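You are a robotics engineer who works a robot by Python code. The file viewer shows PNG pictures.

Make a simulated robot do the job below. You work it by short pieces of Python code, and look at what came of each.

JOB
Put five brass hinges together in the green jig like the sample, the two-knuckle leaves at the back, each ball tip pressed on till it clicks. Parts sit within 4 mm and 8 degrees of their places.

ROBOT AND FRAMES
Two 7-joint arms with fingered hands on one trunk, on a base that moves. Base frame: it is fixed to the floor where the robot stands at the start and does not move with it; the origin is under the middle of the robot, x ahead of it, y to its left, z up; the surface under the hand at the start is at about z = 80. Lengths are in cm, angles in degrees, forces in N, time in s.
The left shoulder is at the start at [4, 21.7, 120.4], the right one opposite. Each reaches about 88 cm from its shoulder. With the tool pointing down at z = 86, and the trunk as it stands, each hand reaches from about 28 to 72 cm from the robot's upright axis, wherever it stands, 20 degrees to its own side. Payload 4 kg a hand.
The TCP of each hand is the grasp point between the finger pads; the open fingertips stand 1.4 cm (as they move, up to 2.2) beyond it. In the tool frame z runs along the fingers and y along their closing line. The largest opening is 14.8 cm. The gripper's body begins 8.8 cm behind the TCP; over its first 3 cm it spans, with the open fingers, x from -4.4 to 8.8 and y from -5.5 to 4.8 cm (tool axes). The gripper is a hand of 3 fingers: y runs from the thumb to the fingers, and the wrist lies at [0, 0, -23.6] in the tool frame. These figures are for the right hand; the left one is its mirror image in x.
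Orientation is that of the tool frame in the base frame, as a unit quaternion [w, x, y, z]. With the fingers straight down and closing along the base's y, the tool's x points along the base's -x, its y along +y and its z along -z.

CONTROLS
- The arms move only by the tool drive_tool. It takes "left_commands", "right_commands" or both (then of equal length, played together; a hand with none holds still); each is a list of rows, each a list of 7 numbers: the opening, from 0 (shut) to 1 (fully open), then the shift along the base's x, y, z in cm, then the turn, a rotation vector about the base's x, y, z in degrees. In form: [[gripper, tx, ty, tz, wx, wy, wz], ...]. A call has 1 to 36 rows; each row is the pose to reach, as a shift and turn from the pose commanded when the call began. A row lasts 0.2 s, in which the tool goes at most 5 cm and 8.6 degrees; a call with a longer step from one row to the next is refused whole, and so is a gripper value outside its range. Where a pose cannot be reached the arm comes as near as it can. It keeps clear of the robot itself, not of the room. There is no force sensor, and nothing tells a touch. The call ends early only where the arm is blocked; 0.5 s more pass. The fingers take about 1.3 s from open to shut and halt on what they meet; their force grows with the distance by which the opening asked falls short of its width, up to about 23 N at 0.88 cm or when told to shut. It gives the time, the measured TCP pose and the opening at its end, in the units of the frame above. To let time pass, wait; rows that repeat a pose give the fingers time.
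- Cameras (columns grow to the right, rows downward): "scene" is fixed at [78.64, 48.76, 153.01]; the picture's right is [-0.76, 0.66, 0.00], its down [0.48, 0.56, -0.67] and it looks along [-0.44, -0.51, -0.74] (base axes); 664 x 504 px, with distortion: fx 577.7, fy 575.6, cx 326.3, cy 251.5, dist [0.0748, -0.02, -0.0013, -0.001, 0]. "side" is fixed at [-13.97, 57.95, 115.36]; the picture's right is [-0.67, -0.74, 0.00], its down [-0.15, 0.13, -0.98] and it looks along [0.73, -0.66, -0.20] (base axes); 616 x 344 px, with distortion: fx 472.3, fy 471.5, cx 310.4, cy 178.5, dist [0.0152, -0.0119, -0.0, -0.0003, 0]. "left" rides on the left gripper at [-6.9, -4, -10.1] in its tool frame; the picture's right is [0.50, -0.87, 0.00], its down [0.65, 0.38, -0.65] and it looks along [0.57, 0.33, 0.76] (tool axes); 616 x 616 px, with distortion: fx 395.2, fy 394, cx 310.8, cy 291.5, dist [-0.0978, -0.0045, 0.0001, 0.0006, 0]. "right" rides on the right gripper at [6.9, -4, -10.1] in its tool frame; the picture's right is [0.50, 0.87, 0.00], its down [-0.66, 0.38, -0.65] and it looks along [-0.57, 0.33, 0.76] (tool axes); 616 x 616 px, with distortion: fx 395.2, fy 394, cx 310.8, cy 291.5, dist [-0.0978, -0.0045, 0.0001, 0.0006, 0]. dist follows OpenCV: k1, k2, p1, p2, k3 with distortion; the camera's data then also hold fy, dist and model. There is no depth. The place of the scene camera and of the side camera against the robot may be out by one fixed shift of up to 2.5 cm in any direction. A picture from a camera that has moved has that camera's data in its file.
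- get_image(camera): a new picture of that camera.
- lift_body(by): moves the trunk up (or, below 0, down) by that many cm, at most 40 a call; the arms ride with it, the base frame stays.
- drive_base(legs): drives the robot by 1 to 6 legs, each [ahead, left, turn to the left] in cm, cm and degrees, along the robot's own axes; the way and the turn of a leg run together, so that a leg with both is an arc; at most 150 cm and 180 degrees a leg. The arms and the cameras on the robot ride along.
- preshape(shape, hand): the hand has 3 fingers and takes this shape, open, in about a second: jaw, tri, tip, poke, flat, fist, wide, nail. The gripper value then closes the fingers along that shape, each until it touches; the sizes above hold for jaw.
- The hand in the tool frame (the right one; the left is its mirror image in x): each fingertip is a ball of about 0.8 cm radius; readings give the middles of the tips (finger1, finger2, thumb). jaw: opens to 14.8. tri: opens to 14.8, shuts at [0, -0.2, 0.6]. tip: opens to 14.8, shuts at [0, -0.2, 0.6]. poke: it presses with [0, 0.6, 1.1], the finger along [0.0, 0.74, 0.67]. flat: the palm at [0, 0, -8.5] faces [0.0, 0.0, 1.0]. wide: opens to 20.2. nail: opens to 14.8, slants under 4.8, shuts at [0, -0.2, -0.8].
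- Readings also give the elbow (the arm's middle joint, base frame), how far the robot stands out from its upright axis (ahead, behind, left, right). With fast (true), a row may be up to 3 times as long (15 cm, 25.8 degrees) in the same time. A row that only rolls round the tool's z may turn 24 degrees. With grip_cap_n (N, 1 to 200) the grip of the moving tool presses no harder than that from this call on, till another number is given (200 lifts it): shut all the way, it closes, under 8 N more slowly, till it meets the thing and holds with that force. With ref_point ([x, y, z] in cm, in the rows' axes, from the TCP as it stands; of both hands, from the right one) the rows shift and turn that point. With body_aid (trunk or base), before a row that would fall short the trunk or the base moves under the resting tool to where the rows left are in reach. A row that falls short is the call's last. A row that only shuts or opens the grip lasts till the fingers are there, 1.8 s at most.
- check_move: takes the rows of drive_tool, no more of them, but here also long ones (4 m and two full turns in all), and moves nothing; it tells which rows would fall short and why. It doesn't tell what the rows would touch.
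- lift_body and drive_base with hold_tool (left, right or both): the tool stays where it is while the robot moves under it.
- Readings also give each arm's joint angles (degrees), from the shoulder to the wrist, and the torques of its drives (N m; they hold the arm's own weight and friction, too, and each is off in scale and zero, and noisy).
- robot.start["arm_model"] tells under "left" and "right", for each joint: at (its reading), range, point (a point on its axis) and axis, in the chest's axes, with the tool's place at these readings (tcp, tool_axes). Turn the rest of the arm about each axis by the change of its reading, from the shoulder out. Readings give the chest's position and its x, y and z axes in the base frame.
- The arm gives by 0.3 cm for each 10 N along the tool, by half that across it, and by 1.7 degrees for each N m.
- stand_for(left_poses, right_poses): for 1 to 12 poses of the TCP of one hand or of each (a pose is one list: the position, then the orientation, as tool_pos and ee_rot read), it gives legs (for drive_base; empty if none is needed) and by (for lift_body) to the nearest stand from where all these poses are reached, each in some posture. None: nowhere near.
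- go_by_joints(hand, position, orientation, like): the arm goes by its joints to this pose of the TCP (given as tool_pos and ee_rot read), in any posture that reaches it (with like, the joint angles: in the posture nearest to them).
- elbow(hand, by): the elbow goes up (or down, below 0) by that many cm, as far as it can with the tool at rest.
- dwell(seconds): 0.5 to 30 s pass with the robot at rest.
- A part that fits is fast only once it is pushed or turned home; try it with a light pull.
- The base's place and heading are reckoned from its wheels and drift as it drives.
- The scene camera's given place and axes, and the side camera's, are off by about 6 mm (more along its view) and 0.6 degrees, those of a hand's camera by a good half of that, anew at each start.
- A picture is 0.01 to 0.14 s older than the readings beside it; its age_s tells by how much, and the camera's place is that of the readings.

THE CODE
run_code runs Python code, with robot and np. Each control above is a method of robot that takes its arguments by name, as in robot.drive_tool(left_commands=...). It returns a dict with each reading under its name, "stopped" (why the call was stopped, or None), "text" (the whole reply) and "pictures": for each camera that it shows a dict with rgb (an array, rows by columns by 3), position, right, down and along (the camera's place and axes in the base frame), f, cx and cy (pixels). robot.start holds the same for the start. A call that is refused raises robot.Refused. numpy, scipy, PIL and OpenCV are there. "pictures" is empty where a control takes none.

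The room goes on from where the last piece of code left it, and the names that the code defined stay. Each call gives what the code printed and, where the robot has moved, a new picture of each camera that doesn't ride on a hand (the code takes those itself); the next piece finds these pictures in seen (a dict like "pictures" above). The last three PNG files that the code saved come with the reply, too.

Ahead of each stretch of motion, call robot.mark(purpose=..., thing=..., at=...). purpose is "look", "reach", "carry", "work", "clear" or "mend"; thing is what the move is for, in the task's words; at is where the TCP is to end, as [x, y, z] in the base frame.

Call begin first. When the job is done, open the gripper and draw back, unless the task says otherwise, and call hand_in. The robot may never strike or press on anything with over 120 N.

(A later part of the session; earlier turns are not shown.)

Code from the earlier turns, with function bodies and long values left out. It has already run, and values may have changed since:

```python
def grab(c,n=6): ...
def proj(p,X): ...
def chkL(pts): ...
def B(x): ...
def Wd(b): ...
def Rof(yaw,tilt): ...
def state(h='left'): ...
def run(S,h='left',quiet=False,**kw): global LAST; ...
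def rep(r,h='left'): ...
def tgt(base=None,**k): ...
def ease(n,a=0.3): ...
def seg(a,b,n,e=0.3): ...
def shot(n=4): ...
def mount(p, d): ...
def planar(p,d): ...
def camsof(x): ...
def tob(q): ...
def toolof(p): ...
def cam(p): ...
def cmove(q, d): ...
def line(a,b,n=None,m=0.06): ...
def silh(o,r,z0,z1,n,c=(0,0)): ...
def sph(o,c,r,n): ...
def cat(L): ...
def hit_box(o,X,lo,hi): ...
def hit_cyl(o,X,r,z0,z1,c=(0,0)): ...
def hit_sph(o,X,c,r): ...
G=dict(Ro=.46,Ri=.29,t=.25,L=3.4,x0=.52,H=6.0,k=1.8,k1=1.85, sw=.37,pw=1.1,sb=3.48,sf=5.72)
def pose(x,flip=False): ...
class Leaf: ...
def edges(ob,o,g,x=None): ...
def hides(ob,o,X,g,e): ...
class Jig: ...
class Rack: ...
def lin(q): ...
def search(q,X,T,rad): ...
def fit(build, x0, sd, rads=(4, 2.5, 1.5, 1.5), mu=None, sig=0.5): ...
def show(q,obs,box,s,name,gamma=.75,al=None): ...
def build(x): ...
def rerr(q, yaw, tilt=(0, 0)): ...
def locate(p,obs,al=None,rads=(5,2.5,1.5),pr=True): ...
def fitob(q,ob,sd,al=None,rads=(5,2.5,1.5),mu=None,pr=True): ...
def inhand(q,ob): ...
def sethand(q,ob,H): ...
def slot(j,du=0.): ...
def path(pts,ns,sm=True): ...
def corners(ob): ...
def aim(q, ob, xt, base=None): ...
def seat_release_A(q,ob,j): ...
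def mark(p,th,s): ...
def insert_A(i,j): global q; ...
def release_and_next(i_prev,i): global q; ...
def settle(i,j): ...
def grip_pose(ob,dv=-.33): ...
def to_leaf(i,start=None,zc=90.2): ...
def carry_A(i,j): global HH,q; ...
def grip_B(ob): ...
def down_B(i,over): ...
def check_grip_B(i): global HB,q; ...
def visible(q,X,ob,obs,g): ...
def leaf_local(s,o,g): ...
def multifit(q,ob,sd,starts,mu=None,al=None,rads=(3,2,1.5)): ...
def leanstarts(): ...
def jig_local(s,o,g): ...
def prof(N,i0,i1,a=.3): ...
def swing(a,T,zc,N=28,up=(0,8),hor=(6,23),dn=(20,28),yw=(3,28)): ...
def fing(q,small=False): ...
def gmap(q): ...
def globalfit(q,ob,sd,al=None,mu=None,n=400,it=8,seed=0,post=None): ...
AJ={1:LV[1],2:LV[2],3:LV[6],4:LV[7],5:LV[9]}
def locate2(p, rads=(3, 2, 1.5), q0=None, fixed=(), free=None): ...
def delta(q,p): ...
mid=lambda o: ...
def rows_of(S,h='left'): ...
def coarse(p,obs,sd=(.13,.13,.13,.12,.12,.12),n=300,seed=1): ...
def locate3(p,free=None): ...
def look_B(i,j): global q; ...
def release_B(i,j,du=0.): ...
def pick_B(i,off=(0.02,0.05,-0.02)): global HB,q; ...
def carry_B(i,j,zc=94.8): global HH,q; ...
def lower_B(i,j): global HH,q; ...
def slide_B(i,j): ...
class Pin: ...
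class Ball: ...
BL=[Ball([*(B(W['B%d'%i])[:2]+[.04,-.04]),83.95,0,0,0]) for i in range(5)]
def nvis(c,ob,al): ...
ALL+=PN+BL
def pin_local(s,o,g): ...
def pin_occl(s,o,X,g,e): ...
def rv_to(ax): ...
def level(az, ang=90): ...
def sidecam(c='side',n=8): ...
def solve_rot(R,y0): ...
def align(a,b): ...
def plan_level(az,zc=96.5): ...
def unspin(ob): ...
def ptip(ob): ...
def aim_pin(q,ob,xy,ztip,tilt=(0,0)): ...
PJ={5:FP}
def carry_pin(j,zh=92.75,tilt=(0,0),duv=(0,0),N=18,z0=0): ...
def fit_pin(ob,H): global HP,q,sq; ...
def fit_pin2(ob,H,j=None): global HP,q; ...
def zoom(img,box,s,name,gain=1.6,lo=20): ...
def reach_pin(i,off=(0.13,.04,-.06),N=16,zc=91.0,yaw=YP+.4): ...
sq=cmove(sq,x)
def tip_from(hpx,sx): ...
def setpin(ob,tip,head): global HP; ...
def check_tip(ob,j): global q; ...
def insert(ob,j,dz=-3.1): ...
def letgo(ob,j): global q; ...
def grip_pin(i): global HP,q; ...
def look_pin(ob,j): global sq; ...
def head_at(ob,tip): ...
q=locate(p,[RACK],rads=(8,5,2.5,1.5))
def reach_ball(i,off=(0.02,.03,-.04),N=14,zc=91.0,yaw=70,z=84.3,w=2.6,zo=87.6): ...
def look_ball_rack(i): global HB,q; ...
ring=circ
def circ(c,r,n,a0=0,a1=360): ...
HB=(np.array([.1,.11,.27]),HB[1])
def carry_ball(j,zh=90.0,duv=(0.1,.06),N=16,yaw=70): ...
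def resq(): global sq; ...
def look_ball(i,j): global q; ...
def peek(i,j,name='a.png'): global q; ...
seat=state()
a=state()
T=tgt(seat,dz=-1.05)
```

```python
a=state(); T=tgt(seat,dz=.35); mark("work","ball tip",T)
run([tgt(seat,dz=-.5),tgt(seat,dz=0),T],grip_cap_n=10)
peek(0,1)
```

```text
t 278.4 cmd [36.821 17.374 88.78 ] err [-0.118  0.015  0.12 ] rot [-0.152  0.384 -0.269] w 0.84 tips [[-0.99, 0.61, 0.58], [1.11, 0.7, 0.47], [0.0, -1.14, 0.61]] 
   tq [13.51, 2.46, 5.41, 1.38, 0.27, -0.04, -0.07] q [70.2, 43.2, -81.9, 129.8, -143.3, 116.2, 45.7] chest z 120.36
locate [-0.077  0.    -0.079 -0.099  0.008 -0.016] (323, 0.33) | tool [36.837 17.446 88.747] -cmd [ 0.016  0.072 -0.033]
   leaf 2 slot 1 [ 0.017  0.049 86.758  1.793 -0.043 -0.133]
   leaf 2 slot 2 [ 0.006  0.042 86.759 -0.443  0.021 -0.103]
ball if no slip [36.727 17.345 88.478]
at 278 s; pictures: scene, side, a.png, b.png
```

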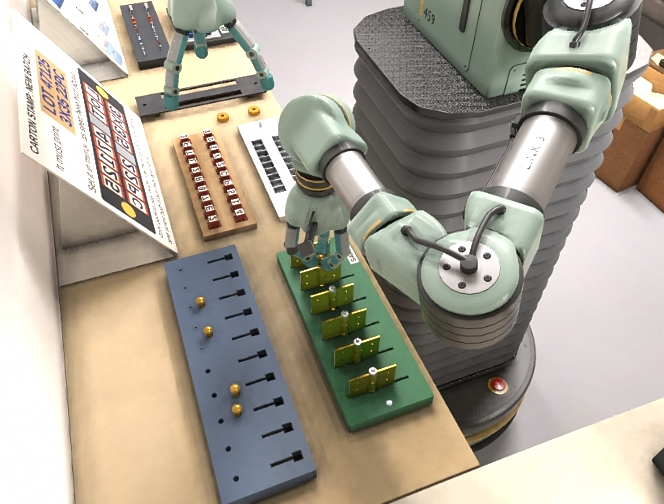

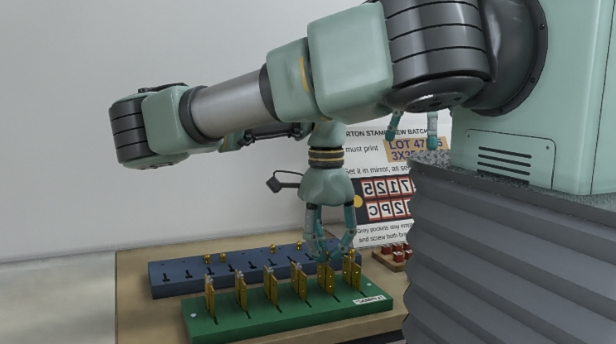

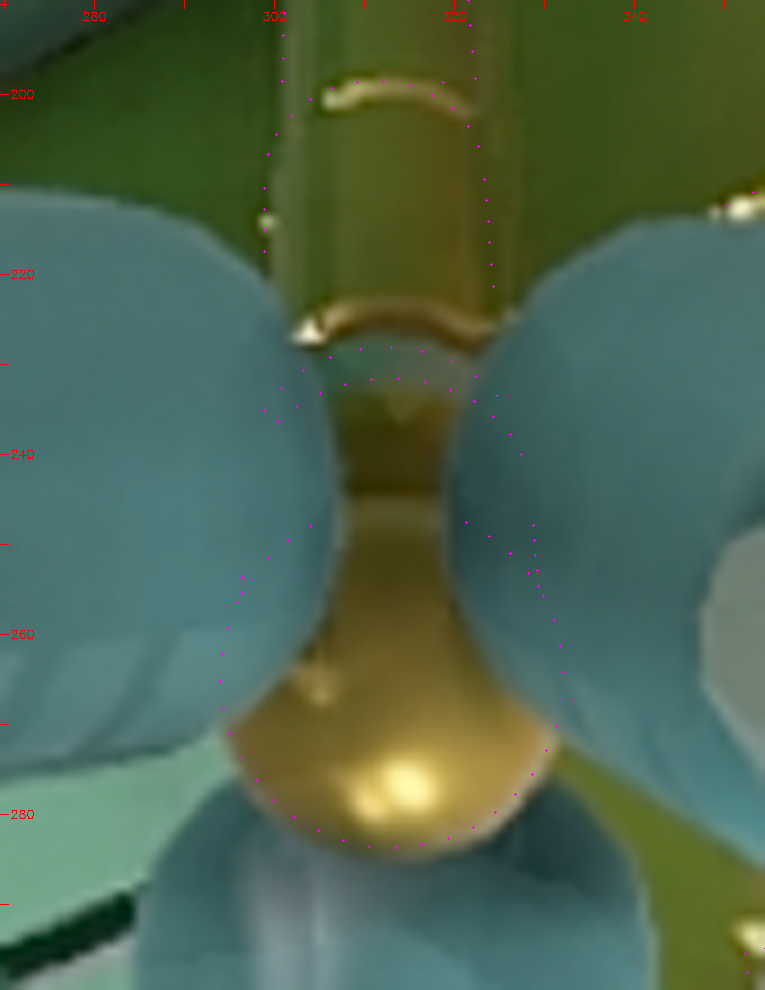

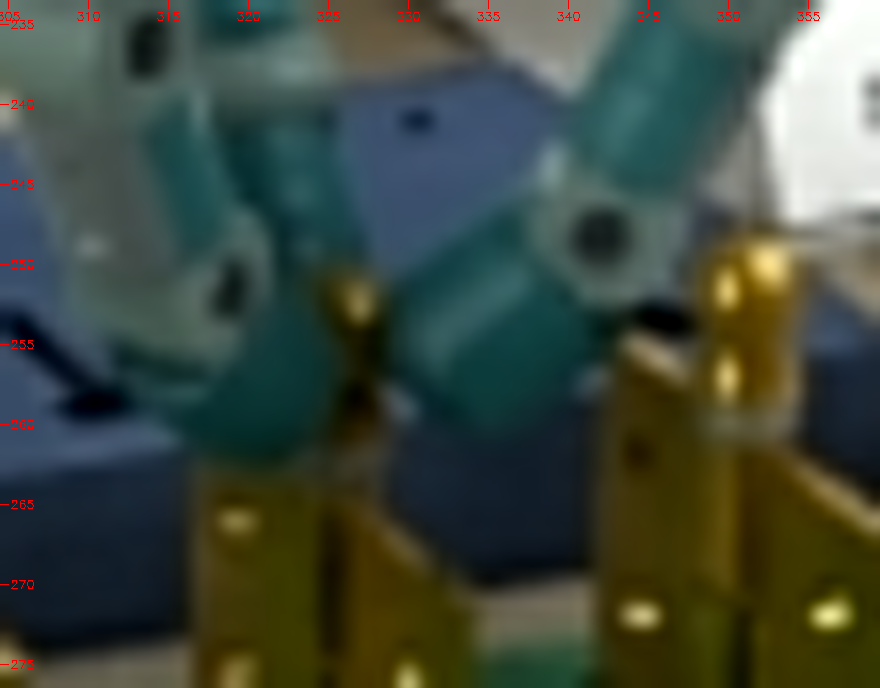

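```python
def set_back(i,j,seat):
    global q
    T=tgt(seat,dz=-.08); mark("clear","ball tip",tgt(T,dz=1.6))
    run([tgt(seat,dz=.1),T,tgt(T,w=1.8),tgt(T,w=2.7,dz=.3),tgt(T,w=2.7,dz=1.5)])
    ob=BL[i]; ob.x=np.r_[PJ[j].x[:2],88.3,0,0,0]; p=shot(); q=cam(p); q=locate3(p)
    ob.x=np.r_[AJ[j].x[:2],88.3,0,0,0]; globalfit(q,ob,[.08,.08,.03,1,1,.001],n=200)
    show(q,ALL,(260,170,400,380),5,'a.png')
    sp=grab('side',16); u,v=proj(sq,PJ[j].x[:3])[0].round().astype(int); zoom(sp['rgb'],(u-20,v-28,u+40,v+25),14,'b.png')
set_back(0,1,seat)
```

```text
t 281.2 cmd [36.821 17.374 89.85 ] err [0.018 0.108 0.17 ] rot [-0.152  0.384 -0.269] w 2.66 tips [[-1.81, 1.02, 0.66], [1.88, 1.11, 0.57], [0.09, -2.25, 0.59]] 
   tq [13.23, 1.44, 5.15, 0.91, 0.19, -0.1, -0.09] q [71.5, 43.2, -81.2, 130.3, -142.1, 117.2, 45.7] chest z 120.37
locate [ 0.035  0.041 -0.025 -0.082  0.049  0.01 ] (336, 0.34) | tool [36.805 17.478 89.869] -cmd [-0.017  0.104  0.019]
   leaf 2 slot 1 [ 0.018  0.029 86.759  2.165 -0.051  0.363]
   leaf 2 slot 2 [ 0.013  0.047 86.759 -0.32  -0.027 -0.182]
fit [36.725 17.384 88.301  0.674  1.181  0.   ] sd [0.01  0.018 0.026 0.909 0.621 0.001] (46, 0.32) score 40 of 54
at 281 s; pictures: scene, side, a.png, b.png
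```

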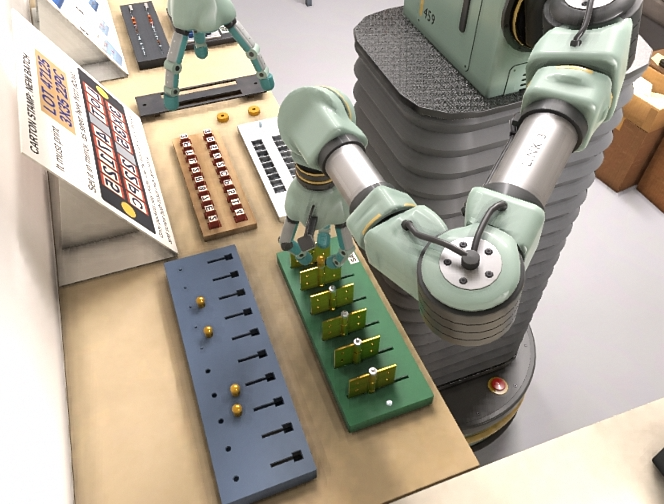

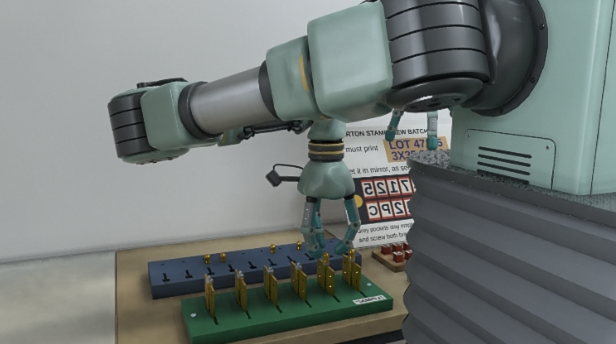

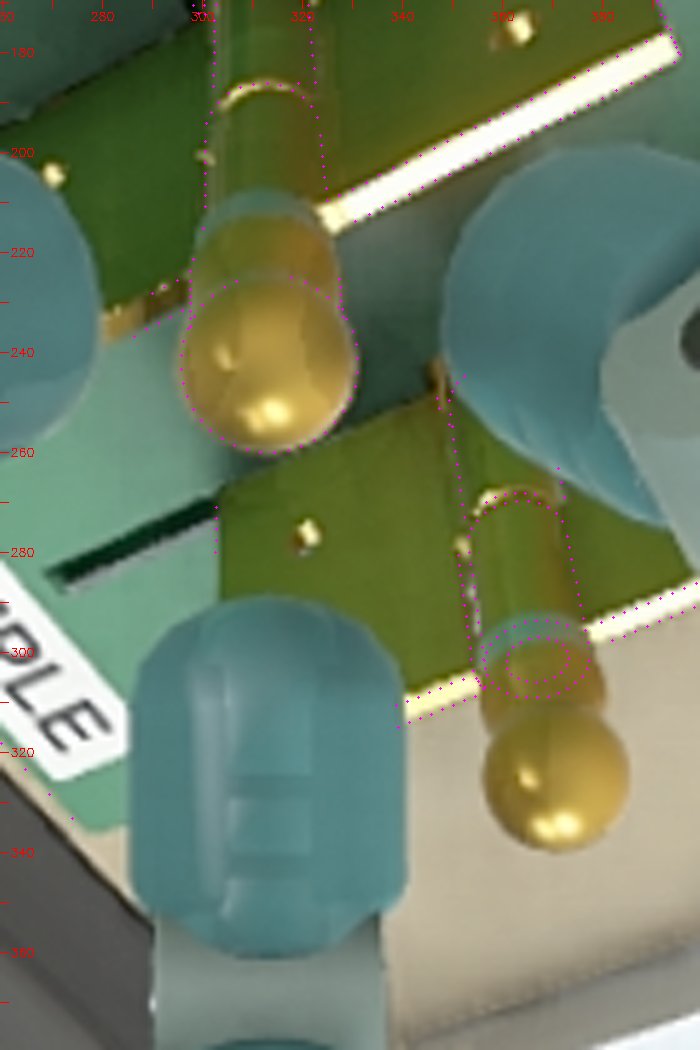

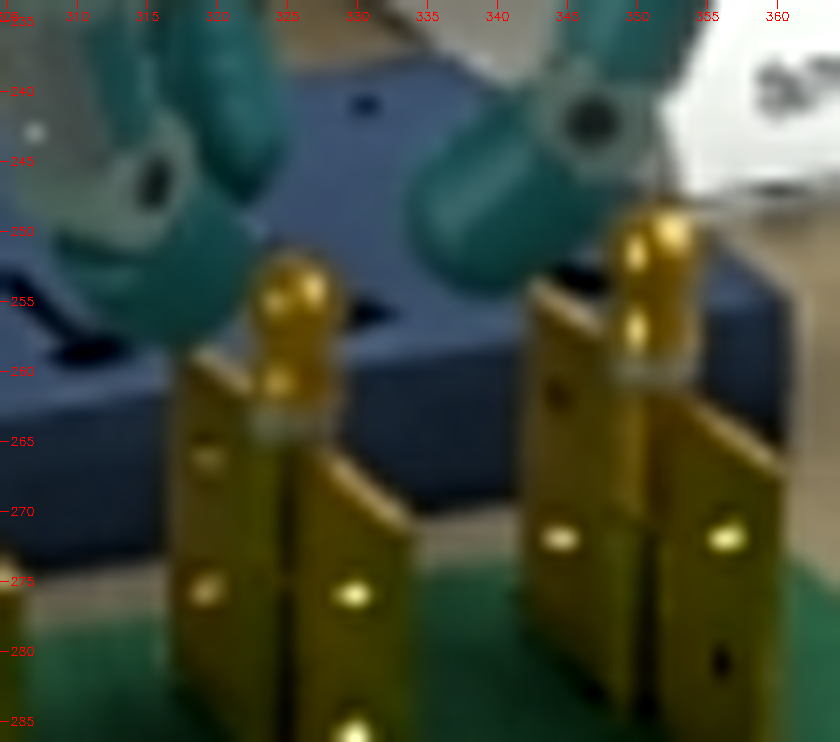

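```python
reach_ball(1,yaw=95,off=(0.0,.02,-.04))
look_ball_rack(1)
```

```text
every row is in reach
t 285.1 cmd [55.689 15.273 84.34 ] err [-0.08  -0.055  0.16 ] rot [ 0.043  0.106 -0.218] w 2.66 tips [[-1.81, 1.02, 0.66], [1.88, 1.11, 0.57], [0.09, -2.25, 0.59]] 
   tq [17.51, 0.45, 5.73, 1.67, 0.09, -0.13, 0.03] q [70.8, 26.3, -79.5, 80.8, -141.8, 107.9, 43.2] chest z 120.37
elbow [ 36.219  35.288 109.93 ]
locate [ 0.047 -0.066  0.041  0.449  0.002  0.024] sd [0.007 0.006 0.009] (100, 0.47) | tool [55.791 15.193 84.417] -cmd [ 0.101 -0.08   0.077]
fit [55.553 15.093 83.97   0.     0.    -0.   ] sd [0.004 0.008 0.005 0.01  0.01  0.001] (45, 0.43) score 34 of 51
in hand [-0.008  0.259  0.446] was [55.689 15.293 83.97 ]
at 285 s; pictures: scene, side, a.png
```

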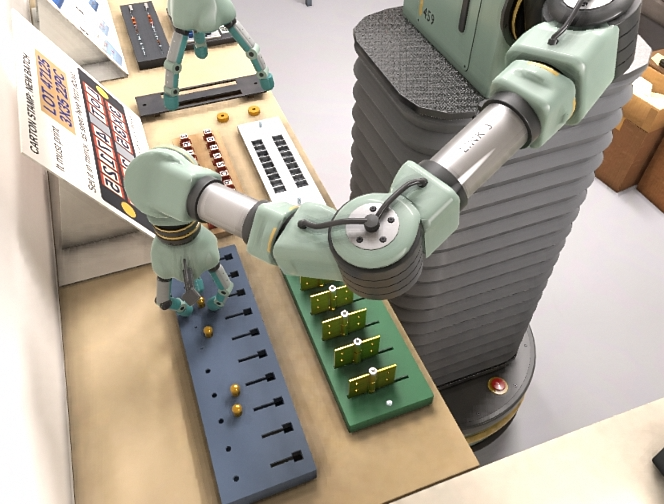

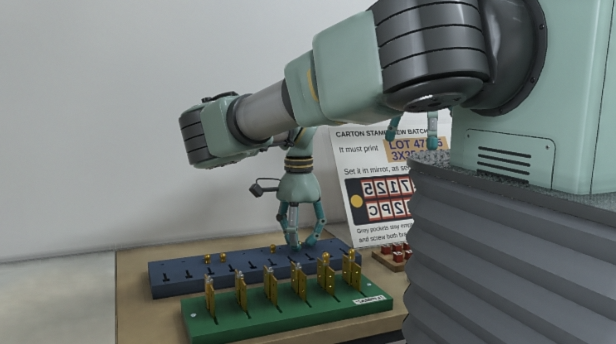

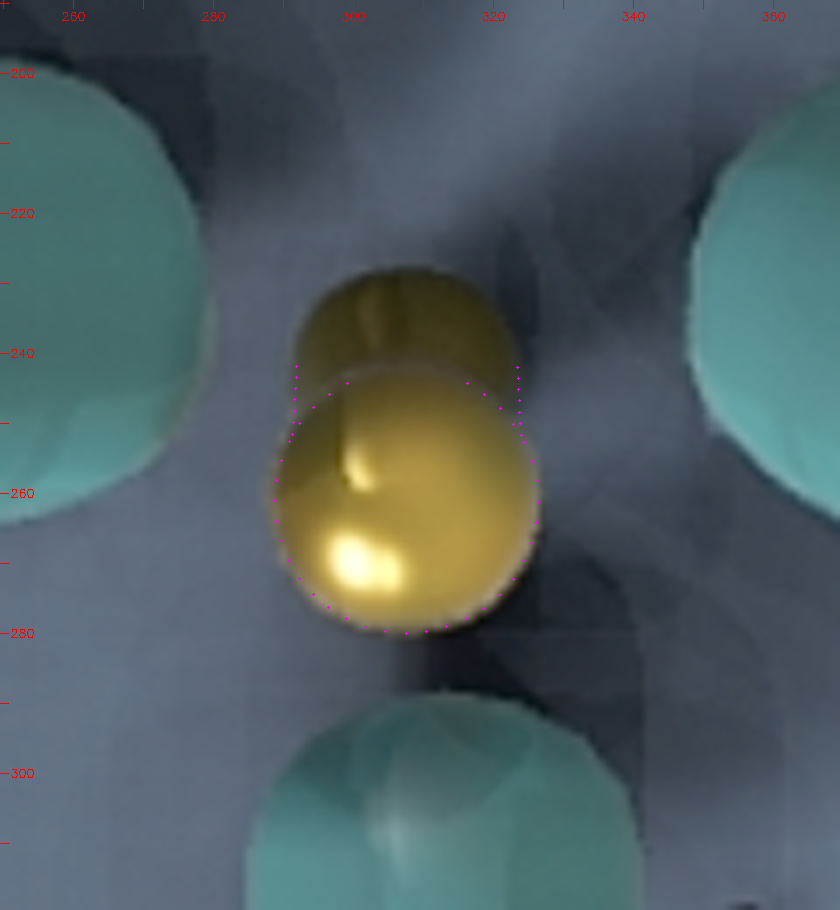

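```python
def grip_ball(i,du=0,dv=0,dz=0):
    a=state(); T=tgt(a,du=du,dv=dv,dz=dz,g=0)
    run(([tgt(T,g=a[6]*.8)] if (du or dv or dz) else [])+[T]*3,grip_cap_n=12)
    look_ball_rack(i); print('base near edge y',proj(q,ring(BL[i].x[:3]-[0,0,G['bh']],G['bn']))[:,1].min())
grip_ball(1,du=-.17,dv=.06,dz=-.08)
```

```text
t 286.8 cmd [55.519 15.333 84.26 ] err [ 0.027 -0.149  0.05 ] rot [ 0.043  0.106 -0.218] w 1.07 tips [[-0.93, 0.52, 0.51], [1.03, 0.6, 0.48], [-0.01, -1.12, 0.45]] 
   tq [17.9, 0.82, 5.92, 1.77, 0.18, -0.09, -0.03] q [70.6, 26.5, -79.5, 81.4, -141.9, 107.9, 43.5] chest z 120.37
locate [ 0.038 -0.083 -0.06   0.116 -0.036 -0.03 ] sd [0.006 0.007 0.008] (99, 0.45) | tool [55.607 15.253 84.156] -cmd [ 0.088 -0.08  -0.104]
fit [55.624 15.064 83.97   0.     0.     0.   ] sd [0.008 0.009 0.005 0.01  0.01  0.001] (18, 0.41) score 15 of 35
in hand [0.179 0.064 0.186] was [55.553 15.093 83.97 ]
base near edge y 233.95179403698216
at 287 s; pictures: scene, side, a.png
```

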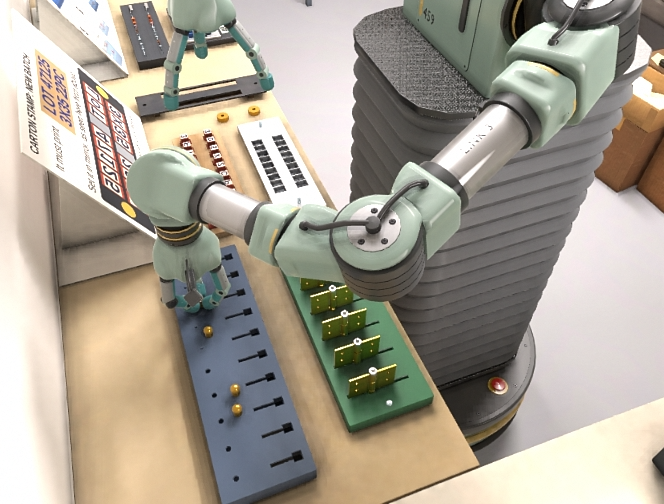

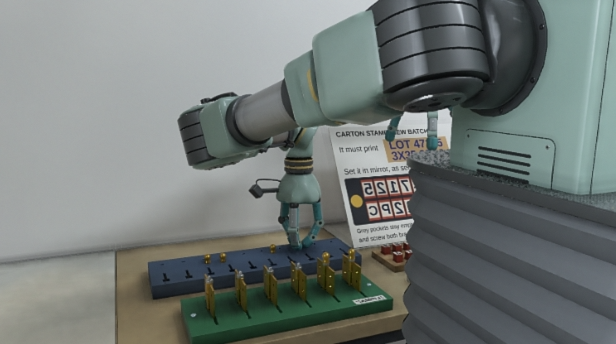

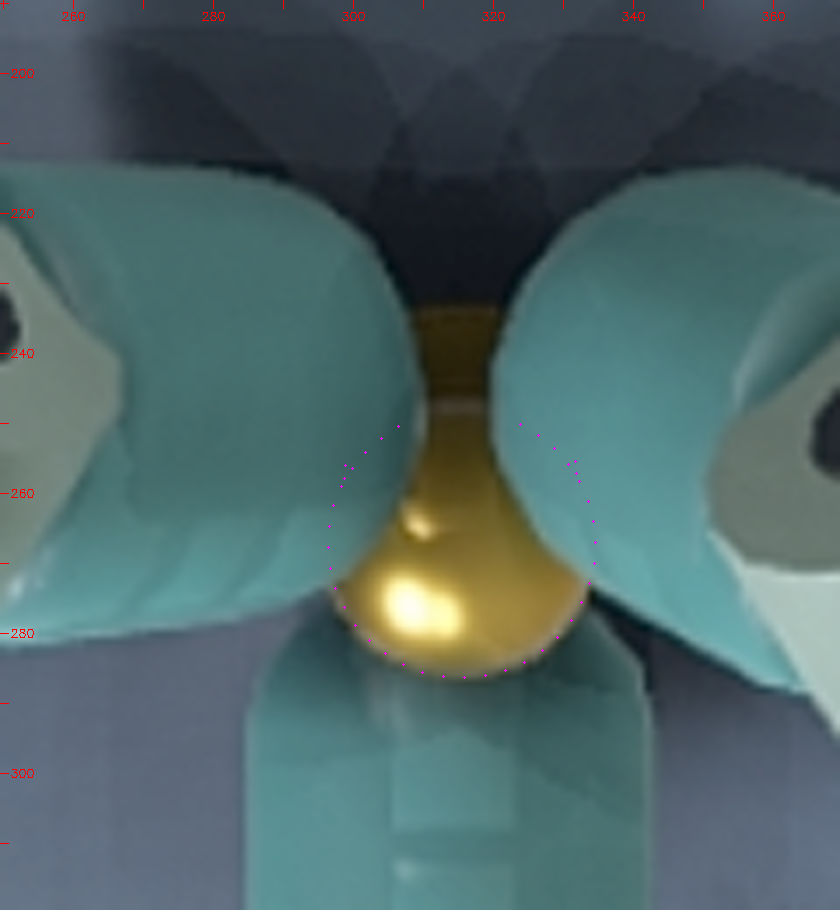

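```python
HB=(np.array([.155,.05,.15]),HB[1])
carry_ball(2,zh=89.65,duv=(0.0,.06))
look_ball(1,2)
```

```text
t 290.6 cmd [36.722 22.488 89.65 ] err [-0.242  0.193  0.21 ] rot [-0.029  0.159 -0.11 ] w 1.07 tips [[-0.93, 0.52, 0.51], [1.03, 0.6, 0.48], [-0.01, -1.12, 0.45]] 
   tq [11.62, 3.25, 5.22, 0.96, 0.08, -0.14, -0.03] q [70.9, 52.1, -81.1, 131.2, -140.5, 113.7, 40.1] chest z 120.34
locate [ 0.18  -0.011 -0.035 -0.039 -0.074  0.089] (457, 0.32) | tool [36.741 22.569 89.669] -cmd [0.019 0.081 0.019]
   leaf 2 slot 2 [ 0.014  0.029 86.757 -0.693 -0.038  0.208]
   leaf 2 slot 3 [ 0.046  0.002 86.759 -0.368  0.018  0.012]
   leaf 1 slot 3 [ 0.066  0.027 86.76   0.097 -0.033  0.033]
ball expected [36.692 22.414 89.519 -0.099 -0.25   0.   ]
fit [36.628 22.403 87.13   0.021 -0.093 -0.   ] sd [0.014 0.012 0.005 0.686 0.698 0.001] (11, 0.58) score 10 of 17
knuckle [36.732 22.415 86.757]
side px base [[298.222 259.098]] stub top [[298.412 262.716]]
cols from 291
253 [-14 -20 -25 -26 -26 -21 -11   3  13   7  -8 -19 -23 -24 -25]
254 [-18 -23 -27 -27 -26 -24 -17  -5   5   1 -10 -19 -24 -25 -27]
255 [-21 -24 -26 -27 -26 -24 -19  -9   2   1 -10 -19 -24 -26 -27]
256 [-24 -25 -26 -26 -25 -24 -19  -8   3   2  -8 -19 -24 -27 -28]
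257 [-24 -26 -25 -25 -25 -22 -16  -5   6   5  -6 -17 -23 -26 -27]
258 [-25 -24 -24 -24 -23 -20 -12   0   8   5  -8 -19 -25 -27 -27]
259 [-22 -22 -22 -22 -22 -18 -11  -1   4  -2 -12 -22 -27 -28 -27]
260 [-16 -14 -16 -18 -21 -20 -16 -11  -9 -13 -21 -27 -29 -29 -29]
261 [ -2   4   0  -9 -17 -22 -22 -20 -21 -24 -27 -29 -30 -30 -29]
262 [ 12  25  20   5 -10 -20 -21 -21 -23 -27 -29 -30 -29 -28 -28]
at 291 s; pictures: scene, side, a.png, b.png
```

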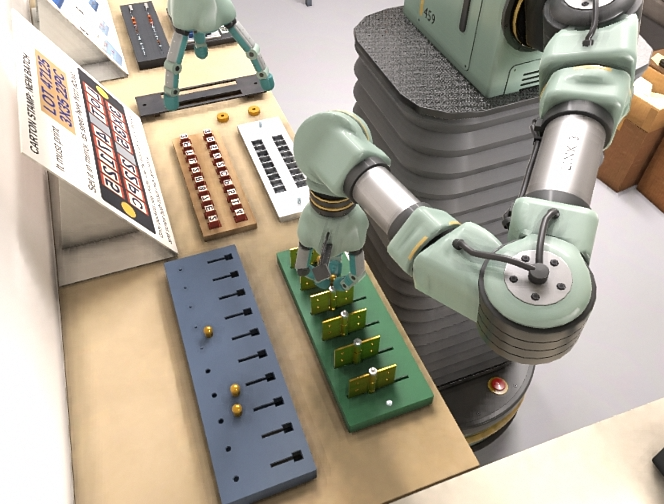

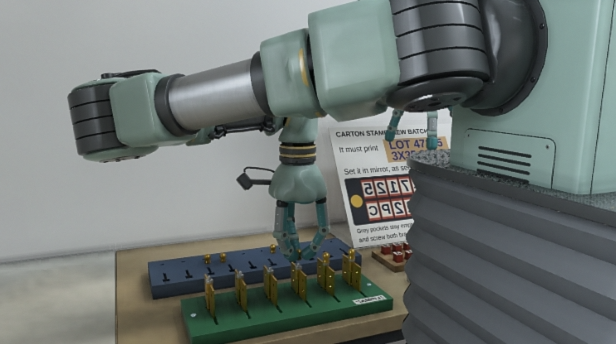

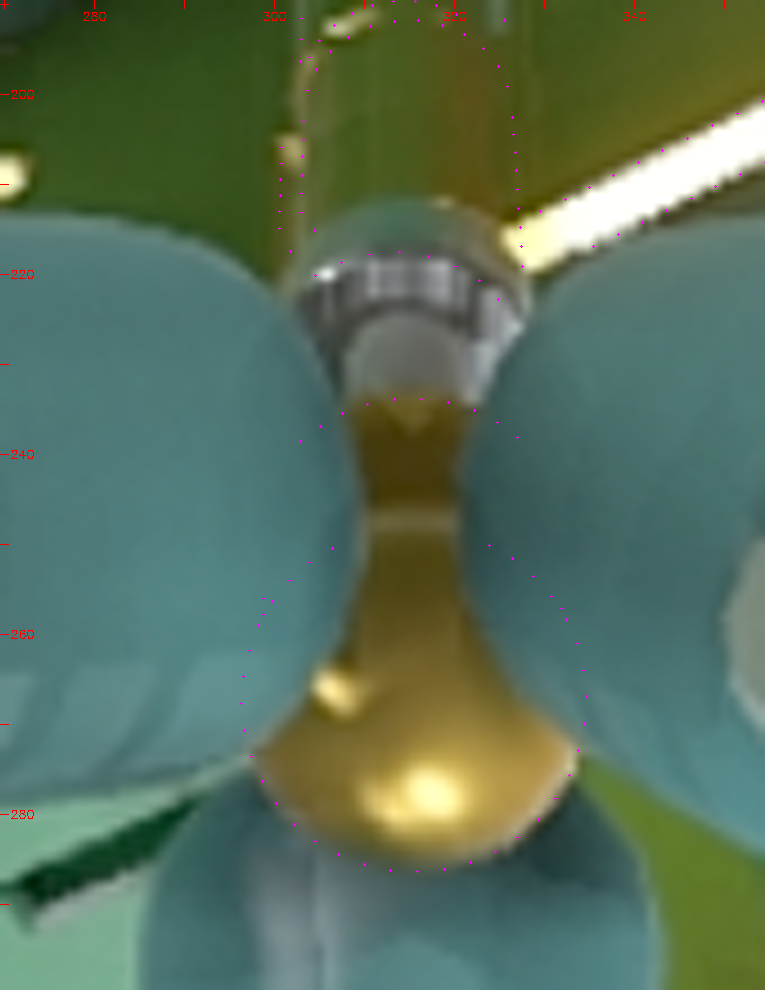

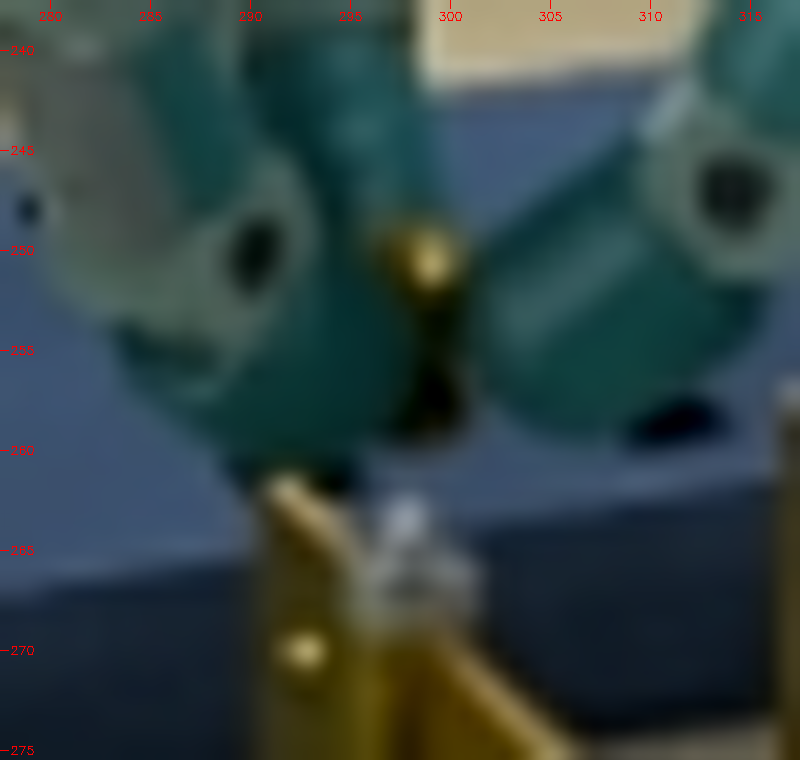

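```python
def seat_ball(i,j,du,dv):
    global seat
    a=state(); dz=88.24-BL[i].x[2]; b=tgt(a,du=du,dv=dv); T=tgt(b,dz=dz); mark("work","ball tip",tgt(T,dz=-.3))
    run([b+(T-b)*f for f in (.15,.35,.57,.8,1)]); seat=state(); peek(i,j)
seat_ball(1,2,-.07,-.06)
```

```text
t 291.8 cmd [36.652 22.428 88.371] err [-0.111  0.031  0.229] rot [-0.094  0.065 -0.11 ] w 1.08 tips [[-0.93, 0.52, 0.51], [1.03, 0.6, 0.48], [-0.01, -1.12, 0.45]] 
   tq [10.68, 3.31, 4.65, 1.35, 0.11, -0.17, 0.01] q [69.4, 51.9, -81.7, 130.6, -141.8, 112.5, 40.5] chest z 120.34
locate [ 0.138 -0.026  0.015 -0.101 -0.121 -0.015] (462, 0.32) | tool [36.712 22.502 88.484] -cmd [0.06  0.074 0.113]
   leaf 2 slot 2 [ 0.013  0.053 86.758 -1.25  -0.039 -0.174]
   leaf 2 slot 3 [ 0.059  0.006 86.759 -0.398  0.081  0.036]
   leaf 1 slot 3 [ 0.07   0.035 86.759  0.039 -0.039  0.091]
ball if no slip [36.663 22.347 88.334]
at 292 s; pictures: scene, side, a.png, b.png
```

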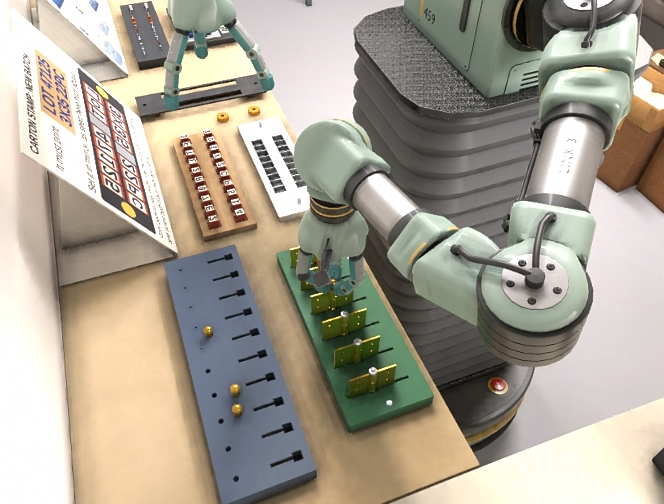

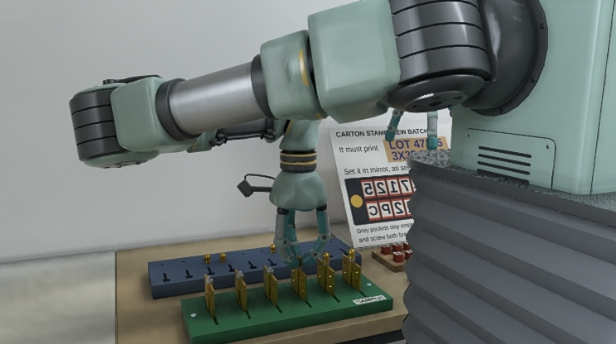

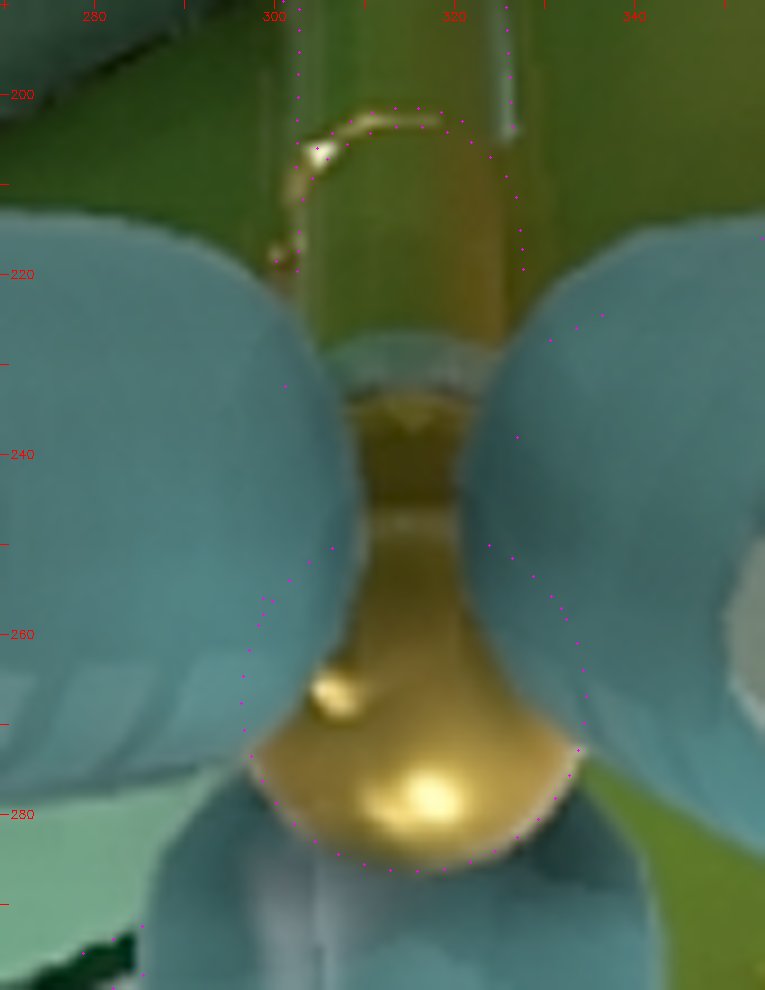

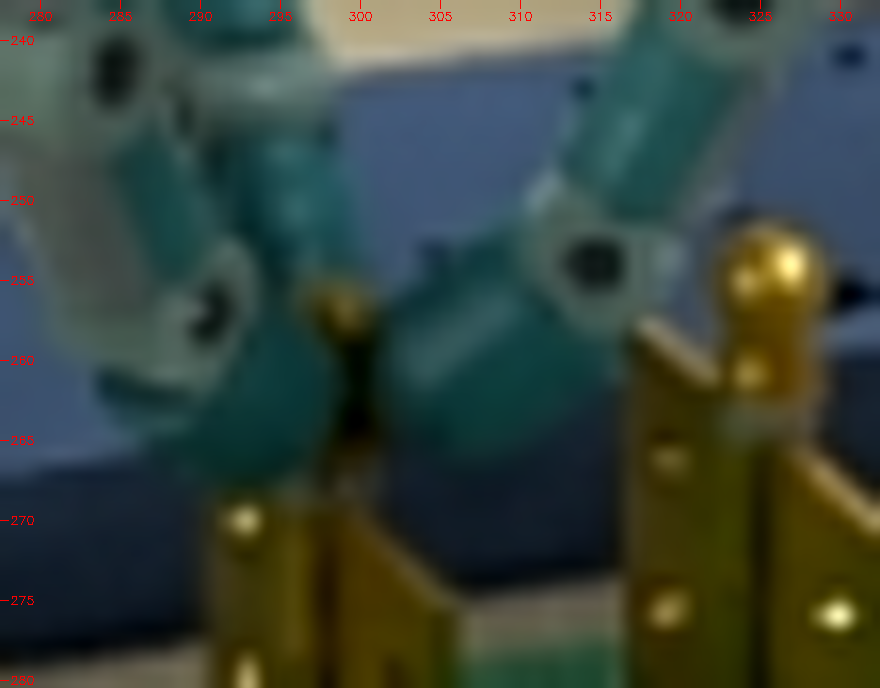

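```python
def press(i,j,d=1.15):
    T=tgt(seat,dz=-d); mark("work","ball tip",T)
    run([seat+(T-seat)*f for f in (.15,.5,.85,1,1)],grip_cap_n=22); peek(i,j)
def pull(i,j,h=.35):
    T=tgt(seat,dz=h); mark("work","ball tip",T)
    run([tgt(seat,dz=-.55),tgt(seat,dz=-.03),T],grip_cap_n=10); peek(i,j)
press(1,2)
```

```text
t 293.5 cmd [36.652 22.428 87.221] err [-0.157 -0.018  0.669] rot [ 0.029 -0.159 -0.044] w 1.23 tips [[-0.93, 0.15, 0.43], [0.92, 0.64, 0.32], [0.0, -1.02, 0.43]] 
   tq [7.78, 3.28, 2.4, 0.56, 0.2, -0.18, -0.08] q [68.3, 51.8, -82.0, 130.0, -142.7, 111.4, 40.6] chest z 120.37
locate [ 0.132 -0.058  0.009 -0.032 -0.059  0.054] (434, 0.34) | tool [36.777 22.449 87.677] -cmd [0.125 0.021 0.456]
   leaf 2 slot 2 [ 0.006 -0.001 86.758 -0.546 -0.057 -0.274]
   leaf 2 slot 3 [ 0.052  0.    86.758 -0.254  0.081  0.122]
   leaf 1 slot 3 [ 0.058  0.027 86.759  0.114 -0.042  0.049]
ball if no slip [36.729 22.293 87.527]
at 294 s; pictures: scene, side, a.png, b.png
```

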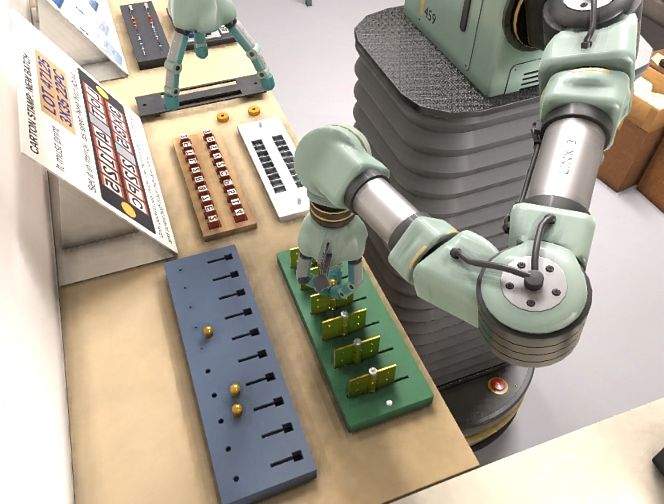

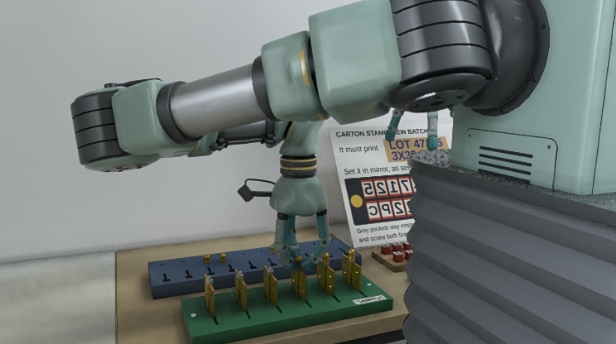

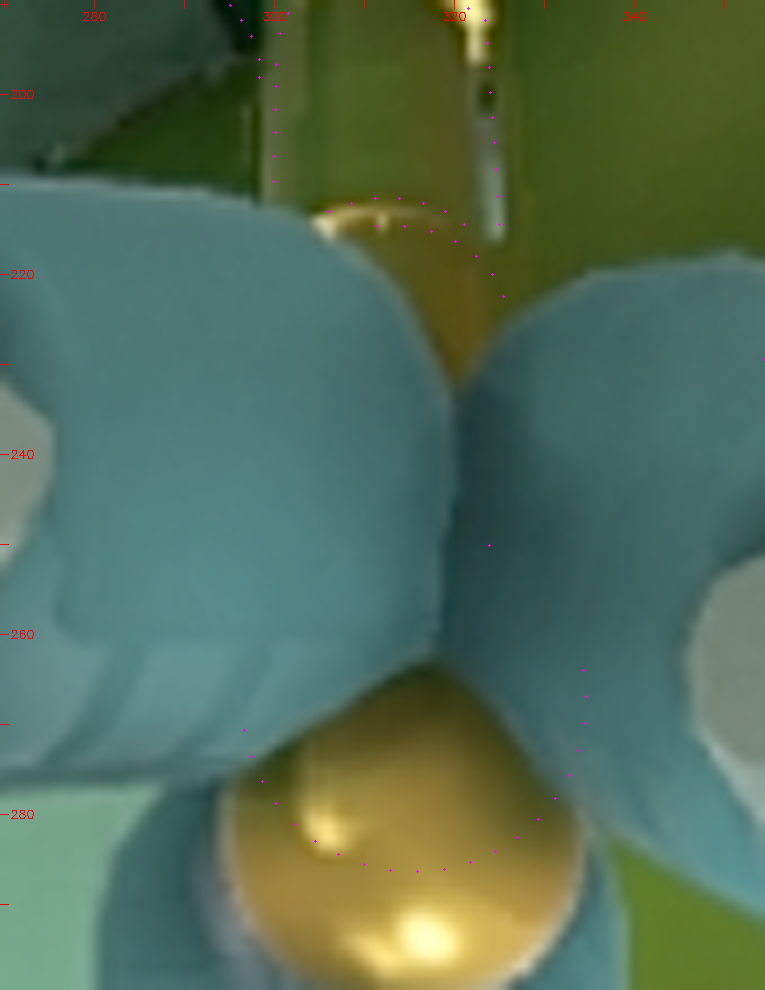

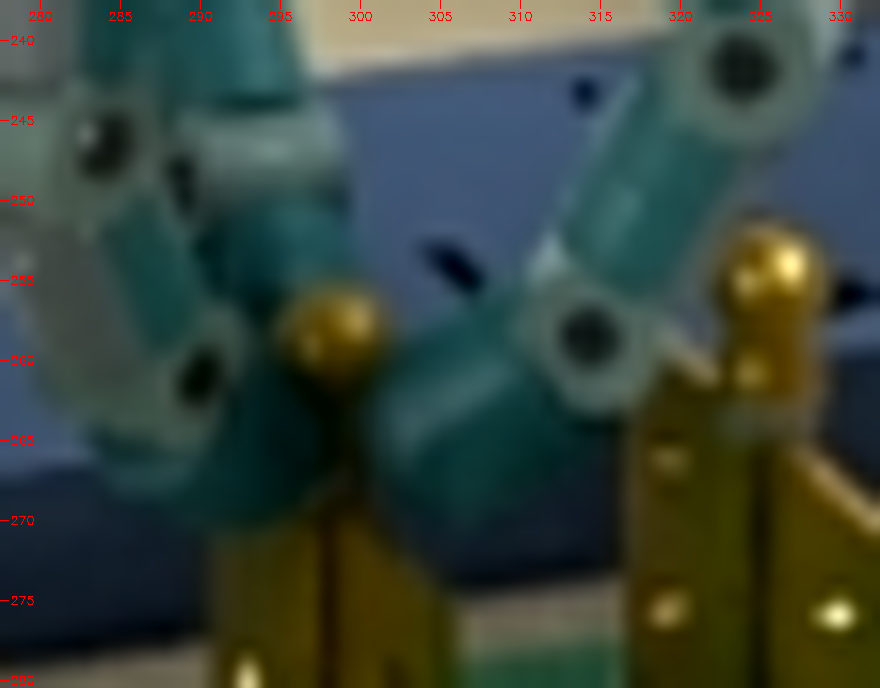

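```python
T=tgt(seat,dz=.05); mark("work","ball tip",T)
run([tgt(seat,dz=-.8),tgt(seat,dz=-.35),T],grip_cap_n=8); peek(1,2)
```

```text
t 294.8 cmd [36.652 22.428 88.421] err [-0.178  0.038  0.189] rot [-0.029  0.159 -0.11 ] w 1.12 tips [[-0.74, 0.63, 0.49], [1.16, 0.52, 0.5], [0.0, -1.02, 0.43]] 
   tq [12.48, 3.13, 5.41, 1.44, 0.27, 0.03, -0.06] q [69.3, 51.9, -81.7, 130.6, -141.9, 112.5, 40.5] chest z 120.44
locate [ 0.14   0.012 -0.073 -0.111 -0.082  0.007] (460, 0.32) | tool [36.696 22.501 88.431] -cmd [0.044 0.073 0.01 ]
   leaf 2 slot 2 [-0.069  0.01  86.76   0.86  -0.026 -0.459]
   leaf 2 slot 3 [ 0.052  0.002 86.759 -0.338  0.018  0.062]
   leaf 1 slot 3 [ 0.058  0.029 86.757  0.011  0.007  0.061]
ball if no slip [36.647 22.346 88.281]
at 295 s; pictures: scene, side, a.png, b.png
```

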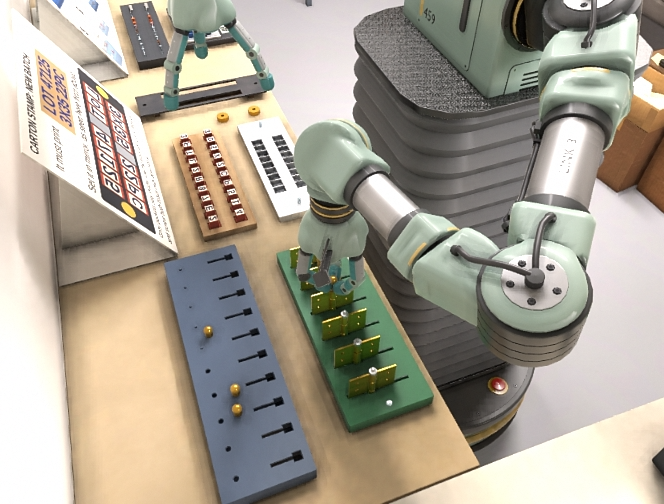

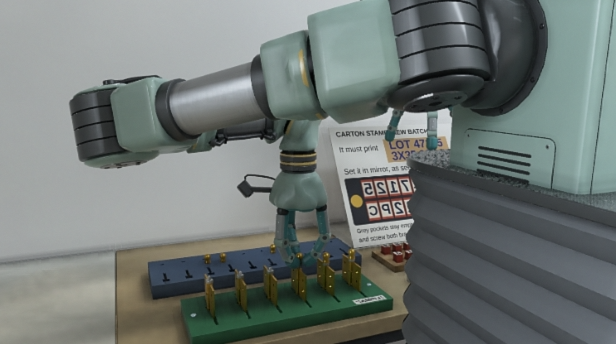

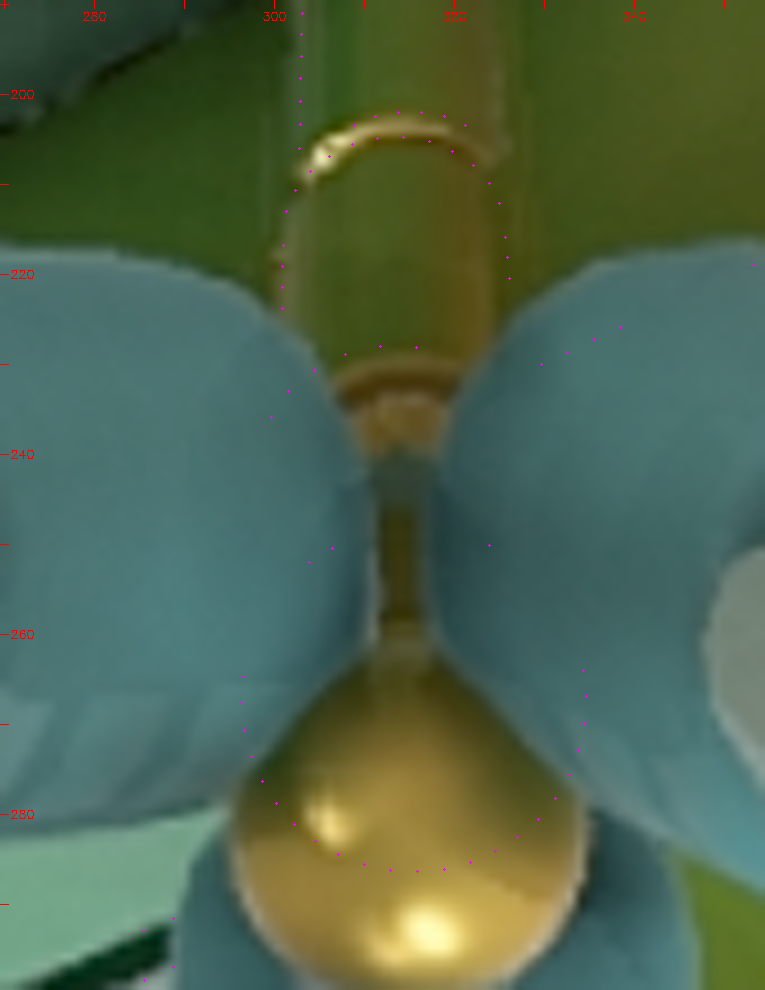

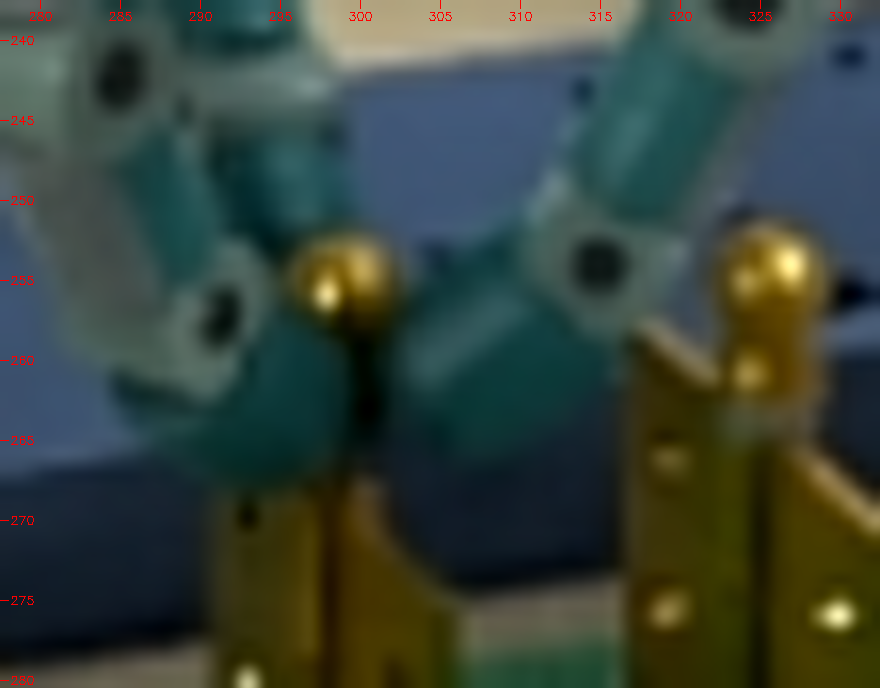

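```python
def set_back(i,j,z):
    global q
    a=state(); T=tgt(a,z=z); mark("clear","ball tip",tgt(T,z=89.85))
    run([(a+T)/2,T,tgt(T,w=1.9),tgt(T,w=2.7,dz=.25),tgt(T,w=2.7,z=(z+.25+89.85)/2),tgt(T,w=2.7,z=89.85)])
    ob=BL[i]; ob.x=np.r_[PJ[j].x[:2],88.3,0,0,0]; p=shot(); q=cam(p); q=locate3(p)
    ob.x=np.r_[AJ[j].x[:2],88.3,0,0,0]; globalfit(q,ob,[.08,.08,.03,1,1,.001],n=200)
    show(q,ALL,(260,150,400,380),5,'a.png')
    sp=grab('side',16); u,v=proj(sq,PJ[j].x[:3])[0].round().astype(int); zoom(sp['rgb'],(u-20,v-28,u+45,v+35),13,'b.png')
set_back(1,2,87.78)
```

```text
t 297.3 cmd [36.652 22.428 89.85 ] err [-0.232  0.156  0.05 ] rot [0.   0.   0.05] w 2.7 tips [[-1.76, 1.15, 0.6], [1.83, 1.09, 0.64], [0.03, -2.21, 0.57]] 
   tq [12.47, 3.22, 5.45, 1.37, 0.26, 0.0, -0.07] q [71.0, 52.1, -80.9, 131.3, -140.4, 113.9, 40.1] chest z 120.44
locate [ 0.178 -0.029  0.065 -0.057 -0.018  0.181] (478, 0.31) | tool [36.725 22.569 89.747] -cmd [ 0.074  0.141 -0.103]
   leaf 2 slot 2 [-0.065  0.072 86.762  0.292 -0.033 -0.334]
   leaf 2 slot 3 [ 0.06  -0.    86.759 -0.391  0.007  0.04 ]
   leaf 1 slot 3 [ 0.072  0.025 86.759  0.047 -0.02   0.021]
fit [36.628 22.404 88.297  0.081  0.159 -0.   ] sd [0.01  0.018 0.026 0.916 0.604 0.001] (47, 0.24) score 43 of 63
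at 297 s; pictures: scene, side, a.png, b.png
```

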